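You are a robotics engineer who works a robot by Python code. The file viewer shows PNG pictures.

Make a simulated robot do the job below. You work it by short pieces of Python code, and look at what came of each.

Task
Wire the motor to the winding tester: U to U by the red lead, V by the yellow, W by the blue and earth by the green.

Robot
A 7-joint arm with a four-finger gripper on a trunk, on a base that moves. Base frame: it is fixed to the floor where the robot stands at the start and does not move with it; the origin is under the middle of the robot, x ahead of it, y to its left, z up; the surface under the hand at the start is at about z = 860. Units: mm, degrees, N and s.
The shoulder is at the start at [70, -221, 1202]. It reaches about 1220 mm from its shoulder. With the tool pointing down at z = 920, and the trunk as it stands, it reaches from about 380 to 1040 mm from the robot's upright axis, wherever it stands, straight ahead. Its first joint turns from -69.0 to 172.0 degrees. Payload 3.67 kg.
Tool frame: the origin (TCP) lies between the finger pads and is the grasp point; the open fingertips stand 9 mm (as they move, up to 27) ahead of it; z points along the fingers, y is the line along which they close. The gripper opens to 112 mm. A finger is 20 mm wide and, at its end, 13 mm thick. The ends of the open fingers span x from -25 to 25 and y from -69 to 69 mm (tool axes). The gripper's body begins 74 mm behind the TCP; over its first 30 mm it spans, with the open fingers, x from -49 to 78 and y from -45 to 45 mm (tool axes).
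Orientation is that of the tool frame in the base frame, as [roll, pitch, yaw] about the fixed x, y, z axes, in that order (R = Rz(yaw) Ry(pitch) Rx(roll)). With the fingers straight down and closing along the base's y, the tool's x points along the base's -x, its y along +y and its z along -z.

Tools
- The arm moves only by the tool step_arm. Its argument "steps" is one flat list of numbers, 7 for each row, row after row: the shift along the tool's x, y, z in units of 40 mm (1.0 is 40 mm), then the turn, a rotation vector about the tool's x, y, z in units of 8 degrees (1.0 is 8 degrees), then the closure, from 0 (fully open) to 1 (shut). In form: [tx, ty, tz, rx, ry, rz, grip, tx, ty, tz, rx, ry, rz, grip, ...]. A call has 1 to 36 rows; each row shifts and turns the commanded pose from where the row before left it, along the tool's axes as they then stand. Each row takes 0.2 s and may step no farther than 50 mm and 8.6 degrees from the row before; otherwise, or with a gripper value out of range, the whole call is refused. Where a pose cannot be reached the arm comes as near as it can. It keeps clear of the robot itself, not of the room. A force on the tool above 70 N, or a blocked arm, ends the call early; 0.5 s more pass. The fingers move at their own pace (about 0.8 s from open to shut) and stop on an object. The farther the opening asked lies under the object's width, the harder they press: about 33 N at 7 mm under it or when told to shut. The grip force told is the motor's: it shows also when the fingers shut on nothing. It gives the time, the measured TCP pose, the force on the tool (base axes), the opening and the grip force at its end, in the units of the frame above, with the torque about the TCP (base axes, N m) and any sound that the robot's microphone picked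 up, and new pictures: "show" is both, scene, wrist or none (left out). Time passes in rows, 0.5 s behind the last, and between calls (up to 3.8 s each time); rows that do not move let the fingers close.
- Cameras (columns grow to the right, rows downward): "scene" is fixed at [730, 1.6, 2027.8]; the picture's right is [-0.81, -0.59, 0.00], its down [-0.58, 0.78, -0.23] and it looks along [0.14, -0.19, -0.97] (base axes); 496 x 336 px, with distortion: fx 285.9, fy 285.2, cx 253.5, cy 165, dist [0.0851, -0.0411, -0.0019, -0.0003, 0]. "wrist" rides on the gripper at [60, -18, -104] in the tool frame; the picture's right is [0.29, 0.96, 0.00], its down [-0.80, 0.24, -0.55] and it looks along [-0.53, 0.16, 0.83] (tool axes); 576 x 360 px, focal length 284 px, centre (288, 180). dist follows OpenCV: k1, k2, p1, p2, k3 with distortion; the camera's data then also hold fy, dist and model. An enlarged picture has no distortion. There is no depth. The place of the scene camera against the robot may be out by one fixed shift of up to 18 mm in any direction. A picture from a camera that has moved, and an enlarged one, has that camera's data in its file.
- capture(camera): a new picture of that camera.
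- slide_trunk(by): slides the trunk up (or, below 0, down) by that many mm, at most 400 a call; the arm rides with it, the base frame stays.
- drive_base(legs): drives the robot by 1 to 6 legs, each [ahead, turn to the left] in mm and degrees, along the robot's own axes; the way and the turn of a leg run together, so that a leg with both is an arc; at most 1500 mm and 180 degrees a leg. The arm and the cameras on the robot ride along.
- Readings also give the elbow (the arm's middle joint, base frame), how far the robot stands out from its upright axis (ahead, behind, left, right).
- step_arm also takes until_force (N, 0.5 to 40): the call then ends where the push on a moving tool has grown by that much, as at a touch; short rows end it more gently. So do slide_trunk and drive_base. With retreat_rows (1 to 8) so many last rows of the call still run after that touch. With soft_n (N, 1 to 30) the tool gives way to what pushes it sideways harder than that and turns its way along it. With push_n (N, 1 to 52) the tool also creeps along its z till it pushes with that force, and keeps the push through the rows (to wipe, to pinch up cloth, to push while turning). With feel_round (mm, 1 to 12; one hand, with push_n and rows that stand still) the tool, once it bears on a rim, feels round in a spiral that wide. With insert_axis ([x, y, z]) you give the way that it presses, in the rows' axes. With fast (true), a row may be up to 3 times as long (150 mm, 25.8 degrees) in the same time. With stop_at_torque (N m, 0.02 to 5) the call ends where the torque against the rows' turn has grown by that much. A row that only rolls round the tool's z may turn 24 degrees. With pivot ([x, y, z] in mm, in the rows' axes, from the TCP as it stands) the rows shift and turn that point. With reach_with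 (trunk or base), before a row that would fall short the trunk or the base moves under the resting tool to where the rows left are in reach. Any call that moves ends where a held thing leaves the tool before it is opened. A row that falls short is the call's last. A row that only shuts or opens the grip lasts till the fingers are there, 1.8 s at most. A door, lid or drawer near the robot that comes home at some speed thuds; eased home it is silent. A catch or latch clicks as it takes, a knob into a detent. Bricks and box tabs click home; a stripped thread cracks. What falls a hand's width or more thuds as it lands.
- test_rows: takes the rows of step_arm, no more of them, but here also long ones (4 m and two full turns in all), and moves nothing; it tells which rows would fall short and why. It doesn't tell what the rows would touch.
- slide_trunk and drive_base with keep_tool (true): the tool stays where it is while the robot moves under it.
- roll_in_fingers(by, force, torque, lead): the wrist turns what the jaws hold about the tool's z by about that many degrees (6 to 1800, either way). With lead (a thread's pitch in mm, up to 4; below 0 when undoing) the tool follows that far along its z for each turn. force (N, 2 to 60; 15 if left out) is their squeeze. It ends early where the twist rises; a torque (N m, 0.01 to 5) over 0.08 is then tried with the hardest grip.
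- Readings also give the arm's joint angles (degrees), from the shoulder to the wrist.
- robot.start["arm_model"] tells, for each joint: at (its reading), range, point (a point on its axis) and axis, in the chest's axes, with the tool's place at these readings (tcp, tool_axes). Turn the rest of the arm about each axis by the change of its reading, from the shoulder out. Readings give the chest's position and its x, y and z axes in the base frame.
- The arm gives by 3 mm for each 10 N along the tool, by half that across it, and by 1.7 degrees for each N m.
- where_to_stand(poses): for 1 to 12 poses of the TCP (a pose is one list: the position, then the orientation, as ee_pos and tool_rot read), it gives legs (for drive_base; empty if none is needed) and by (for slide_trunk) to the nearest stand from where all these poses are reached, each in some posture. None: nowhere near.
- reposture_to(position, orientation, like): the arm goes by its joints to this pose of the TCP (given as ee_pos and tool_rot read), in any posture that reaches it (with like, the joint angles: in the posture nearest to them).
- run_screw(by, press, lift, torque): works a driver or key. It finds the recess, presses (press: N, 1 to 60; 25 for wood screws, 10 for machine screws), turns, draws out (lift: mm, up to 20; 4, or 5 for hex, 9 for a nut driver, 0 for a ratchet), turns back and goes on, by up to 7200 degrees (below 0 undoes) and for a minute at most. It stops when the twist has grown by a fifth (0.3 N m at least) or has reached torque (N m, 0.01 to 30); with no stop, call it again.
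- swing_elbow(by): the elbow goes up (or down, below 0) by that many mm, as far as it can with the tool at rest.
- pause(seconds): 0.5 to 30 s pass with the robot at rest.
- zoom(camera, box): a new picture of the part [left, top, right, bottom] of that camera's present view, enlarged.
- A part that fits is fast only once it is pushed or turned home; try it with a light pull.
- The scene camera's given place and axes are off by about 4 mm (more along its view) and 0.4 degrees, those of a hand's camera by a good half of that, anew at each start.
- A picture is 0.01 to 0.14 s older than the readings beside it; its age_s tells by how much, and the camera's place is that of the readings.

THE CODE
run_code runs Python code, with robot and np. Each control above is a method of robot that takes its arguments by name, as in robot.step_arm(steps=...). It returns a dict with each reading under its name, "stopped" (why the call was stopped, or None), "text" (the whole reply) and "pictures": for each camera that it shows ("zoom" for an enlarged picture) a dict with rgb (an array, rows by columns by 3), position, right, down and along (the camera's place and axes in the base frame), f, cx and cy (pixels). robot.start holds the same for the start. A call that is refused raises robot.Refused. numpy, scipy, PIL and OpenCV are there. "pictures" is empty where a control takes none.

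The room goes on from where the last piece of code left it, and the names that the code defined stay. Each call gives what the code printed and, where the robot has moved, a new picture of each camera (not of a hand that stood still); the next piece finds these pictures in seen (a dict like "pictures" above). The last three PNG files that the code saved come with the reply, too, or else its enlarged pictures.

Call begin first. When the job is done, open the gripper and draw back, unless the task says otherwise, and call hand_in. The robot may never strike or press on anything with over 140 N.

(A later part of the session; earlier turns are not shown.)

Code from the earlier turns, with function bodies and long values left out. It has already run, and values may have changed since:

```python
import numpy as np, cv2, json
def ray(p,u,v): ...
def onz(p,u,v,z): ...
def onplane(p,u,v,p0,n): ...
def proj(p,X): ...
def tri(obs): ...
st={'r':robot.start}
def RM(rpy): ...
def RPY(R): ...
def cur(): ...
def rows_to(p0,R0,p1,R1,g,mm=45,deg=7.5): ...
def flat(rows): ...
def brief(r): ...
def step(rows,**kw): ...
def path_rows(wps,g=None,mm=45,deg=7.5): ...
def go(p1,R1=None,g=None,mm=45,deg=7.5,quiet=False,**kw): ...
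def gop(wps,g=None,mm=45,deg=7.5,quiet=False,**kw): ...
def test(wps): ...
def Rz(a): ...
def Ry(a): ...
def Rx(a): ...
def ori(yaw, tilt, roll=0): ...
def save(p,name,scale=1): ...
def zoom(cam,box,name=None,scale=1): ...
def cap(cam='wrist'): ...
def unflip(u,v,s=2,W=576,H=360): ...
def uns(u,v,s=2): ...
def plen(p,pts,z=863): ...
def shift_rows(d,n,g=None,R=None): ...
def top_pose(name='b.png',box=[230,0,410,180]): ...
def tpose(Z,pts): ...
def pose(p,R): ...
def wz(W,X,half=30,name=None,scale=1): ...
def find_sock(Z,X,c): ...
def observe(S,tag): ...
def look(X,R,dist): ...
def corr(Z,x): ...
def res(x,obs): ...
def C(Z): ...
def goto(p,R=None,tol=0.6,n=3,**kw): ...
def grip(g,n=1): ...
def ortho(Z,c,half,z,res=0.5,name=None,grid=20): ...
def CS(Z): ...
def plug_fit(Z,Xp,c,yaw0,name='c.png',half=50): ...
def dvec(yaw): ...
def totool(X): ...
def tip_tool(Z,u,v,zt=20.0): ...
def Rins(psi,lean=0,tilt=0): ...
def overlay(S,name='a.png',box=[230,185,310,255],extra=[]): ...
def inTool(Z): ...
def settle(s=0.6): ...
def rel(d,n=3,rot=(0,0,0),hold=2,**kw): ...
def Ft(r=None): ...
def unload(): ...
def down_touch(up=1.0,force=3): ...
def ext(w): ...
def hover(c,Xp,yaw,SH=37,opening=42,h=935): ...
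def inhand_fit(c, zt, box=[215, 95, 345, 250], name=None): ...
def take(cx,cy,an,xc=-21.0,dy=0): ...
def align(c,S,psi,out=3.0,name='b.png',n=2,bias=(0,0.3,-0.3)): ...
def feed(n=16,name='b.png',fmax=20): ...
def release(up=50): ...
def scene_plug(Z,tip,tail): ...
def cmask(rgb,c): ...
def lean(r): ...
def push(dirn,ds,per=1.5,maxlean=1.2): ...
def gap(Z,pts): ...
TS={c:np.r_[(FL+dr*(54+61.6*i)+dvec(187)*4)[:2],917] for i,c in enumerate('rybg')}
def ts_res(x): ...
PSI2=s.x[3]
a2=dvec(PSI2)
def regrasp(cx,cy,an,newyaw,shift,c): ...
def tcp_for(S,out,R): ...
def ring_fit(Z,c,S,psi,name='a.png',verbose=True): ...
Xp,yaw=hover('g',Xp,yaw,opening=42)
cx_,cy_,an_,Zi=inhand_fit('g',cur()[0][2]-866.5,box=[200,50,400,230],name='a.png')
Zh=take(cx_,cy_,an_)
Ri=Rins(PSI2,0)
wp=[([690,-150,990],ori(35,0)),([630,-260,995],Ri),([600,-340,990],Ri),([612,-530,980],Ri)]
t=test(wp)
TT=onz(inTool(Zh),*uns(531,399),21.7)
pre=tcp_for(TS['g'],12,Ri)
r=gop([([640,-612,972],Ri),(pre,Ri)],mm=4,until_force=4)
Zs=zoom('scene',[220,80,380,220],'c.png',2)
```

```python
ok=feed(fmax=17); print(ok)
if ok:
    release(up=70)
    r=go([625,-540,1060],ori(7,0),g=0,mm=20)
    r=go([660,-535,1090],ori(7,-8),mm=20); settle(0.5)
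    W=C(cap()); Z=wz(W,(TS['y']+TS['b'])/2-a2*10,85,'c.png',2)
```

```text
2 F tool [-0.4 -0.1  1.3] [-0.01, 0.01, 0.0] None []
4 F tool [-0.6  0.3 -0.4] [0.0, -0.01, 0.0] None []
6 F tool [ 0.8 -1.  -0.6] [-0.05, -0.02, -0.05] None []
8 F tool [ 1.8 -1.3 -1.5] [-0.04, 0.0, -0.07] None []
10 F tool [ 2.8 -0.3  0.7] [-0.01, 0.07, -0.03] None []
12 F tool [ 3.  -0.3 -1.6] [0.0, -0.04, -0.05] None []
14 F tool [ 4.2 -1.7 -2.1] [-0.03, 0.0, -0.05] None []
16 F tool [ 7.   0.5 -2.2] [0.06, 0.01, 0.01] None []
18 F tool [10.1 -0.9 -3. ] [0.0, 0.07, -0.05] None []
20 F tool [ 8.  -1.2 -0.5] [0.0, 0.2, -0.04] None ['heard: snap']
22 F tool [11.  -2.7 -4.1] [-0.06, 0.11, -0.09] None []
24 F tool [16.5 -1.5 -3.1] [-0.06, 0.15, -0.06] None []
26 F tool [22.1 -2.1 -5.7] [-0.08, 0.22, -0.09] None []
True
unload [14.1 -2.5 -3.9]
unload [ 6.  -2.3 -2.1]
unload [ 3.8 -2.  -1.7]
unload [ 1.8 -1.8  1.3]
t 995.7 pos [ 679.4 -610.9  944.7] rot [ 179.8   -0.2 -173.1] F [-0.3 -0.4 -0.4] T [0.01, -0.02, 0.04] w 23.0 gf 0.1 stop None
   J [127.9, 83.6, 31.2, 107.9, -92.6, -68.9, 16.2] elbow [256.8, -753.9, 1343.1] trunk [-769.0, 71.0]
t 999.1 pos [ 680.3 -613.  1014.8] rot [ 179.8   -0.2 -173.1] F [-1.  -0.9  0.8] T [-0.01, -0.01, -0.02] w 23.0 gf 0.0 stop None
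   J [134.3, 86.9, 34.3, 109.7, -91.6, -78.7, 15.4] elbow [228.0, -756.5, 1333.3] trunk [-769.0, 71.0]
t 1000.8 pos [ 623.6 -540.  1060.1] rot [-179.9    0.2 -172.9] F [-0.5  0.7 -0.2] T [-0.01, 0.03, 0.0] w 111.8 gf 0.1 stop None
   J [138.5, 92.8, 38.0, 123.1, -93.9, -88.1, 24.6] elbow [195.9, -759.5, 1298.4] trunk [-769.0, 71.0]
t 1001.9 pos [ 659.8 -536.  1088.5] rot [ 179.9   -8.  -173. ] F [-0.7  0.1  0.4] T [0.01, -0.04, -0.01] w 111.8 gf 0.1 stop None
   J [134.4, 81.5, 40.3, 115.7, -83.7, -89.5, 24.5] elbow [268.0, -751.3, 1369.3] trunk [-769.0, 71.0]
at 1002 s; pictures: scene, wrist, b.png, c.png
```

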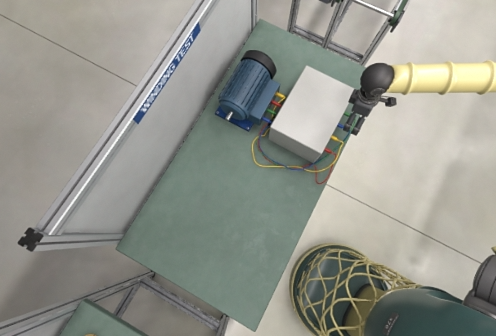

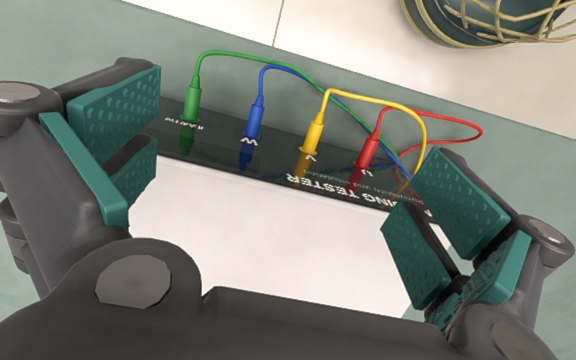

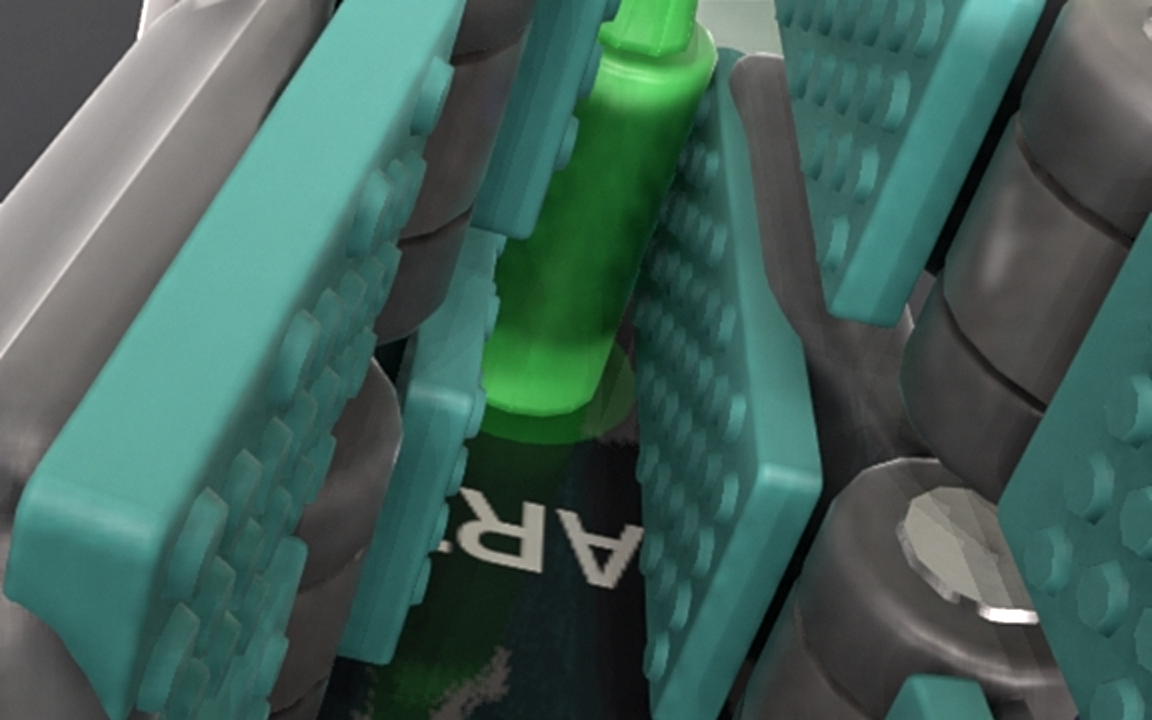

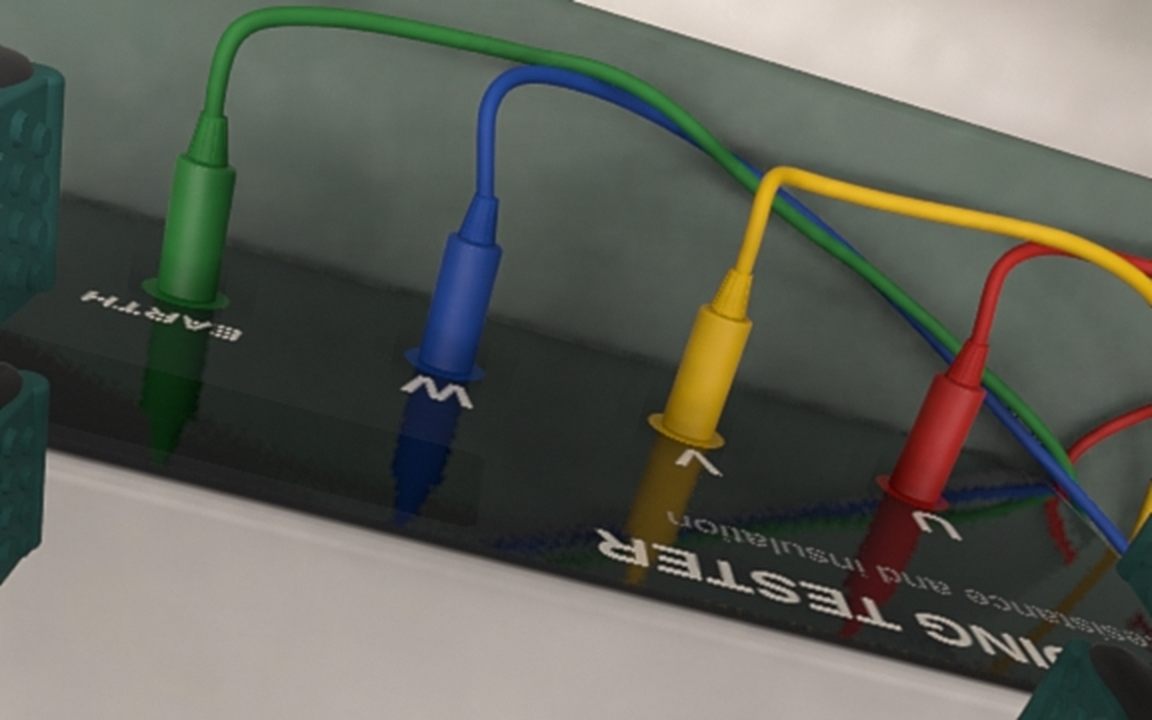

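```python
wp=[([700,-500,1170],ori(7,-8)),([915,-465,1150],ori(7,-18))]
t=test(wp); assert 'every row' in t['text']
r=gop(wp,mm=30); settle(0.5)
W=C(cap()); Z=wz(W,[948,-458,922],60,'a.png',2)
wp=[([750,-350,1230],ori(5,0)),([620,-20,1280],ori(0,0))]
t=test(wp); assert 'every row' in t['text']
r=gop(wp,g=0); r=settle(5); brief(r); print([l for l in r['text'].split('\n') if 'heard' in l or 'stops' in l])
Zt=zoom('scene',[230,0,410,180],'b.png',2)
Zs=zoom('scene',[205,45,375,195],'c.png',2)
```

```text
every row is in reach
t 1005.7 pos [ 915.2 -462.5 1150.2] rot [ 179.8  -18.3 -173.1] F [-1.4  0.4  0.6] T [0.0, 0.01, 0.01] w 111.8 gf 0.0 stop None
   J [116.8, 44.4, 47.7, 74.7, -60.9, -92.2, 12.6] elbow [533.2, -580.9, 1474.4] trunk [-769.0, 71.0]
every row is in reach
t 1009.9 pos [ 615.   -22.7 1279. ] rot [-179.9    0.  -179.6] F [-0.7 -0.7  0.6] T [0.03, 0.04, 0.0] w 111.8 gf 0.1 stop None
   J [137.3, 29.2, 62.9, 125.4, -55.5, -68.8, 79.4] elbow [505.7, -459.8, 1655.7] trunk [-769.0, 71.0]
t 1014.9 pos [ 613.8  -21.2 1279.8] rot [-179.9    0.  -179.6] F [ 0.   0.6 -0.1] T [-0.01, 0.04, 0.0] w 111.8 gf 0.1 stop None
   J [137.3, 29.2, 62.9, 125.4, -55.5, -68.8, 79.4] elbow [505.7, -459.8, 1655.7] trunk [-769.0, 71.0]
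['stops so far: 1, the hardest at 86 N']
at 1015 s; pictures: scene, wrist, a.png, b.png, c.png
```

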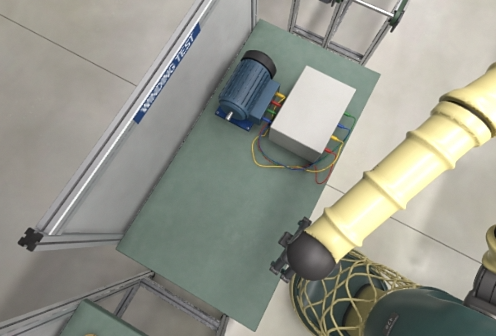

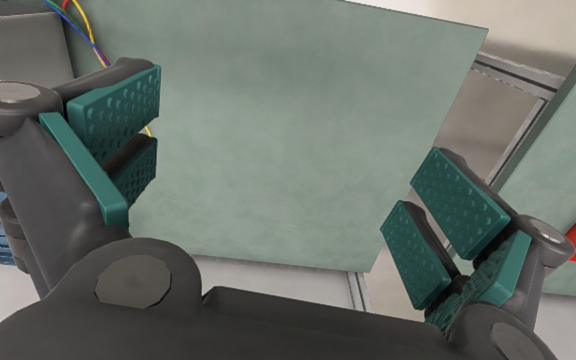

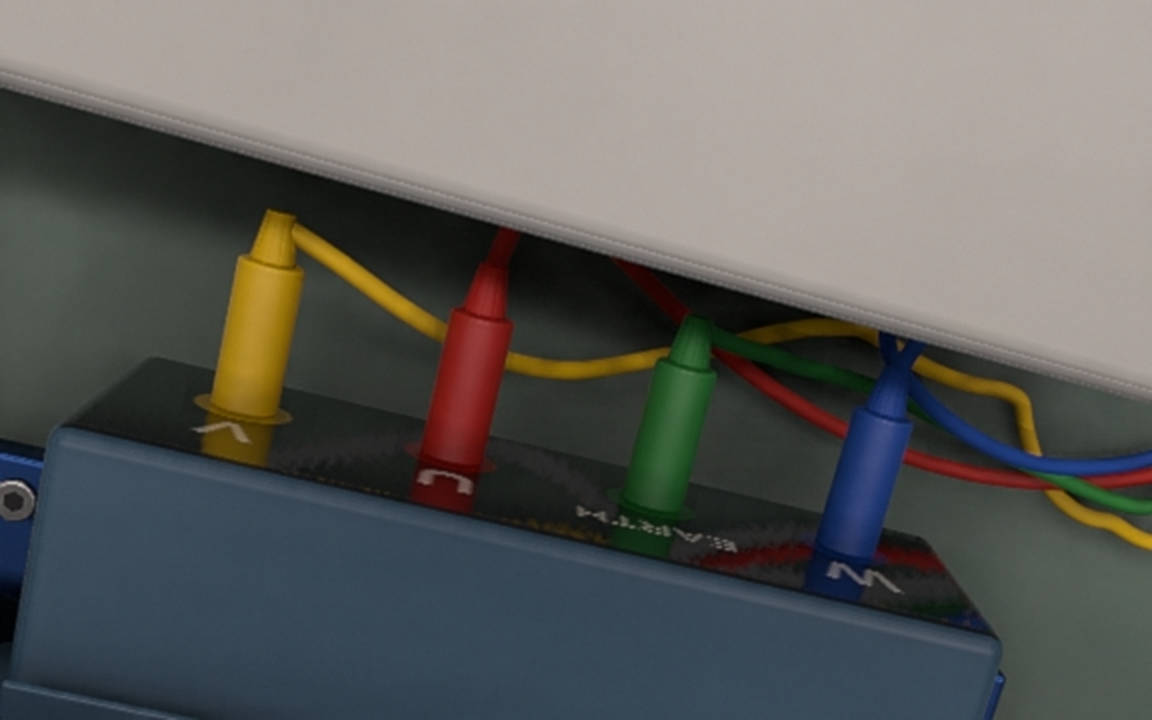

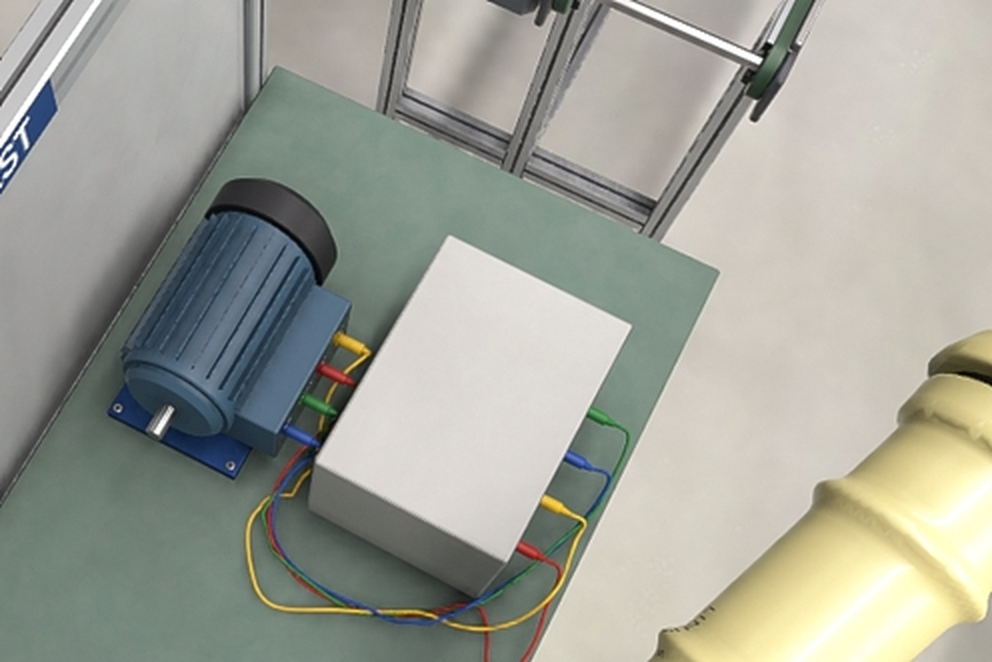

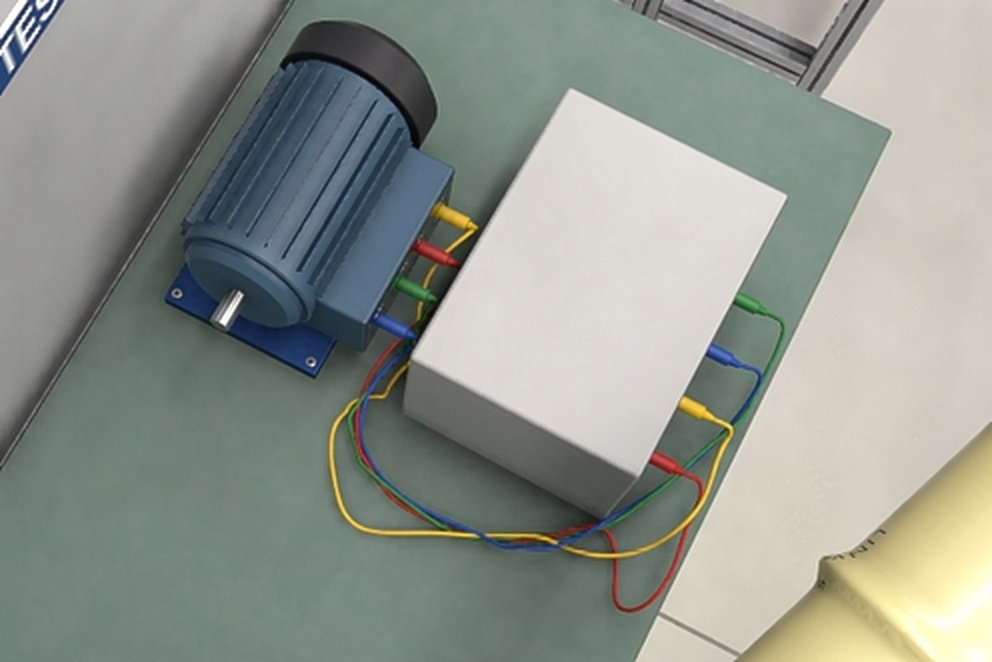

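```python
from PIL import Image
r = robot.capture(camera="scene")
Image.fromarray(np.asarray(r["pictures"]["scene"]["rgb"]).astype(np.uint8)).resize((1488,1008), Image.LANCZOS).save("final_scene.png")
r2 = robot.capture(camera="wrist")
Image.fromarray(np.asarray(r2["pictures"]["wrist"]["rgb"]).astype(np.uint8)).resize((1152,720), Image.LANCZOS).save("final_wrist.png")
print(r2["text"])
```

```text
taken
at 1015 s; pictures: final_scene.png, final_wrist.png
```

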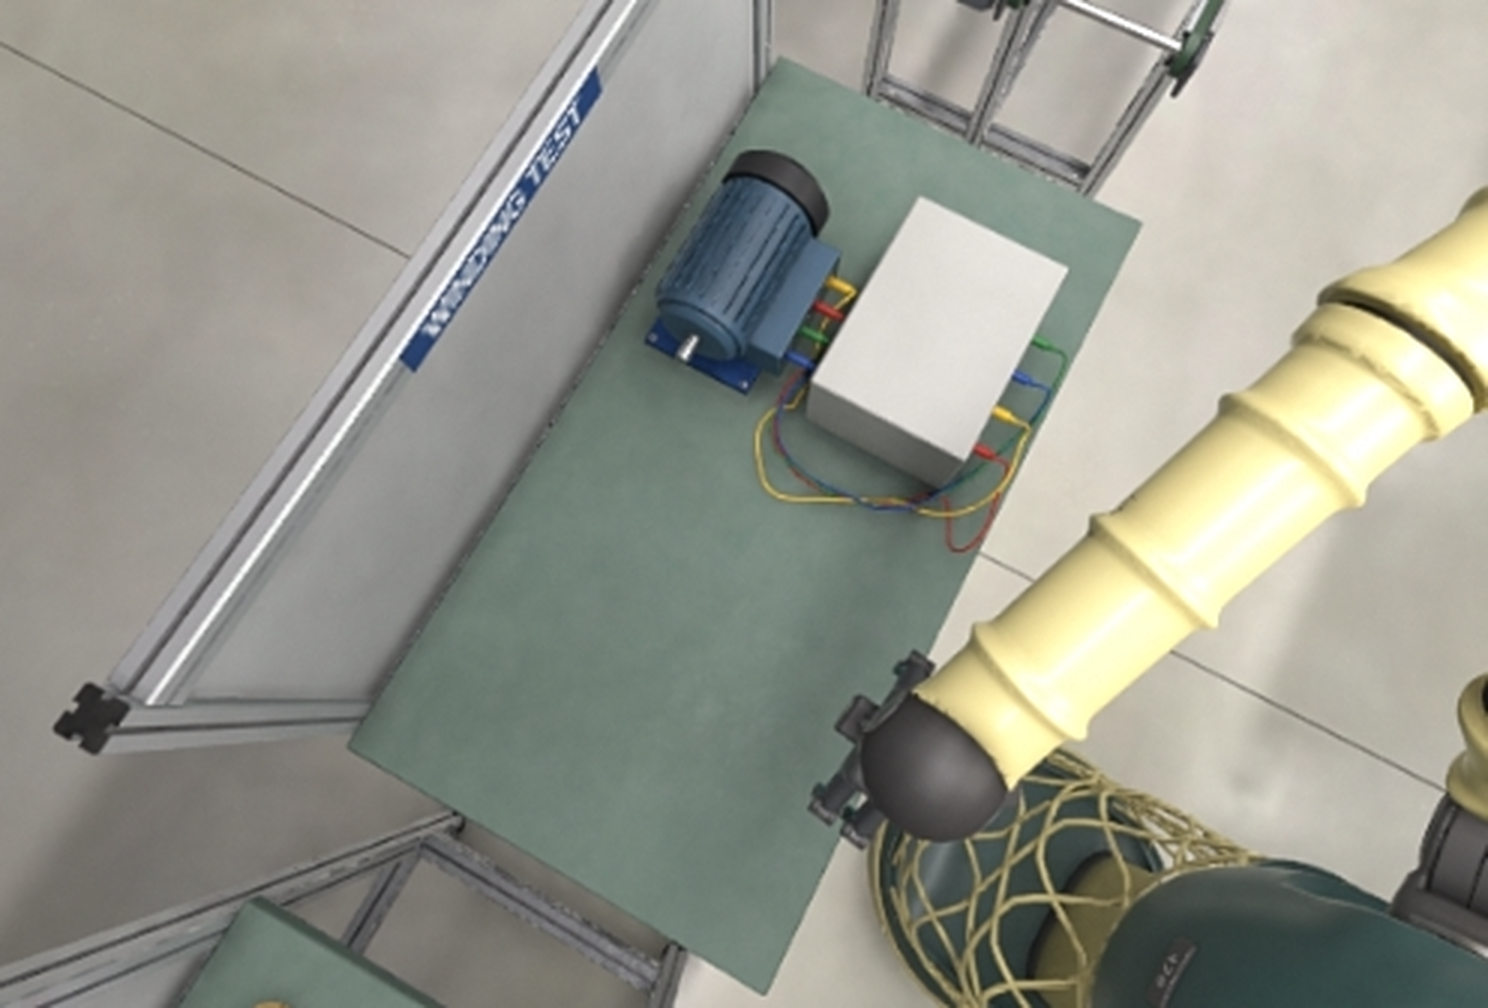

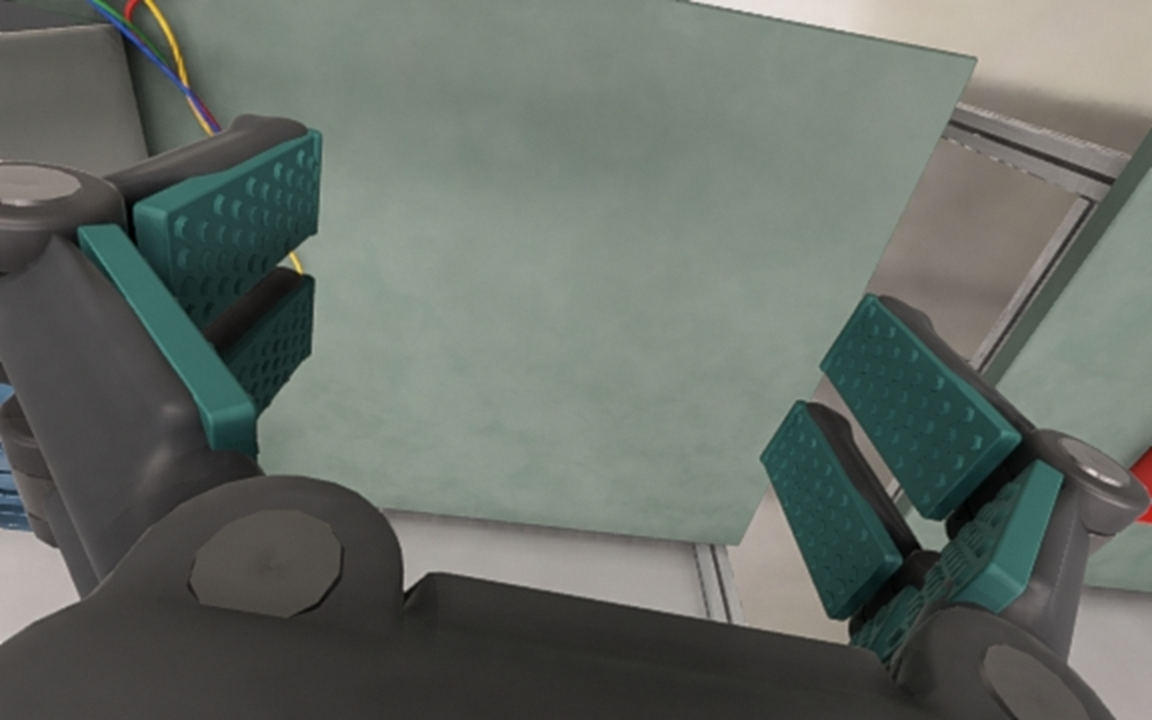

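Request:
hand_in()

```text
Handed in.
```

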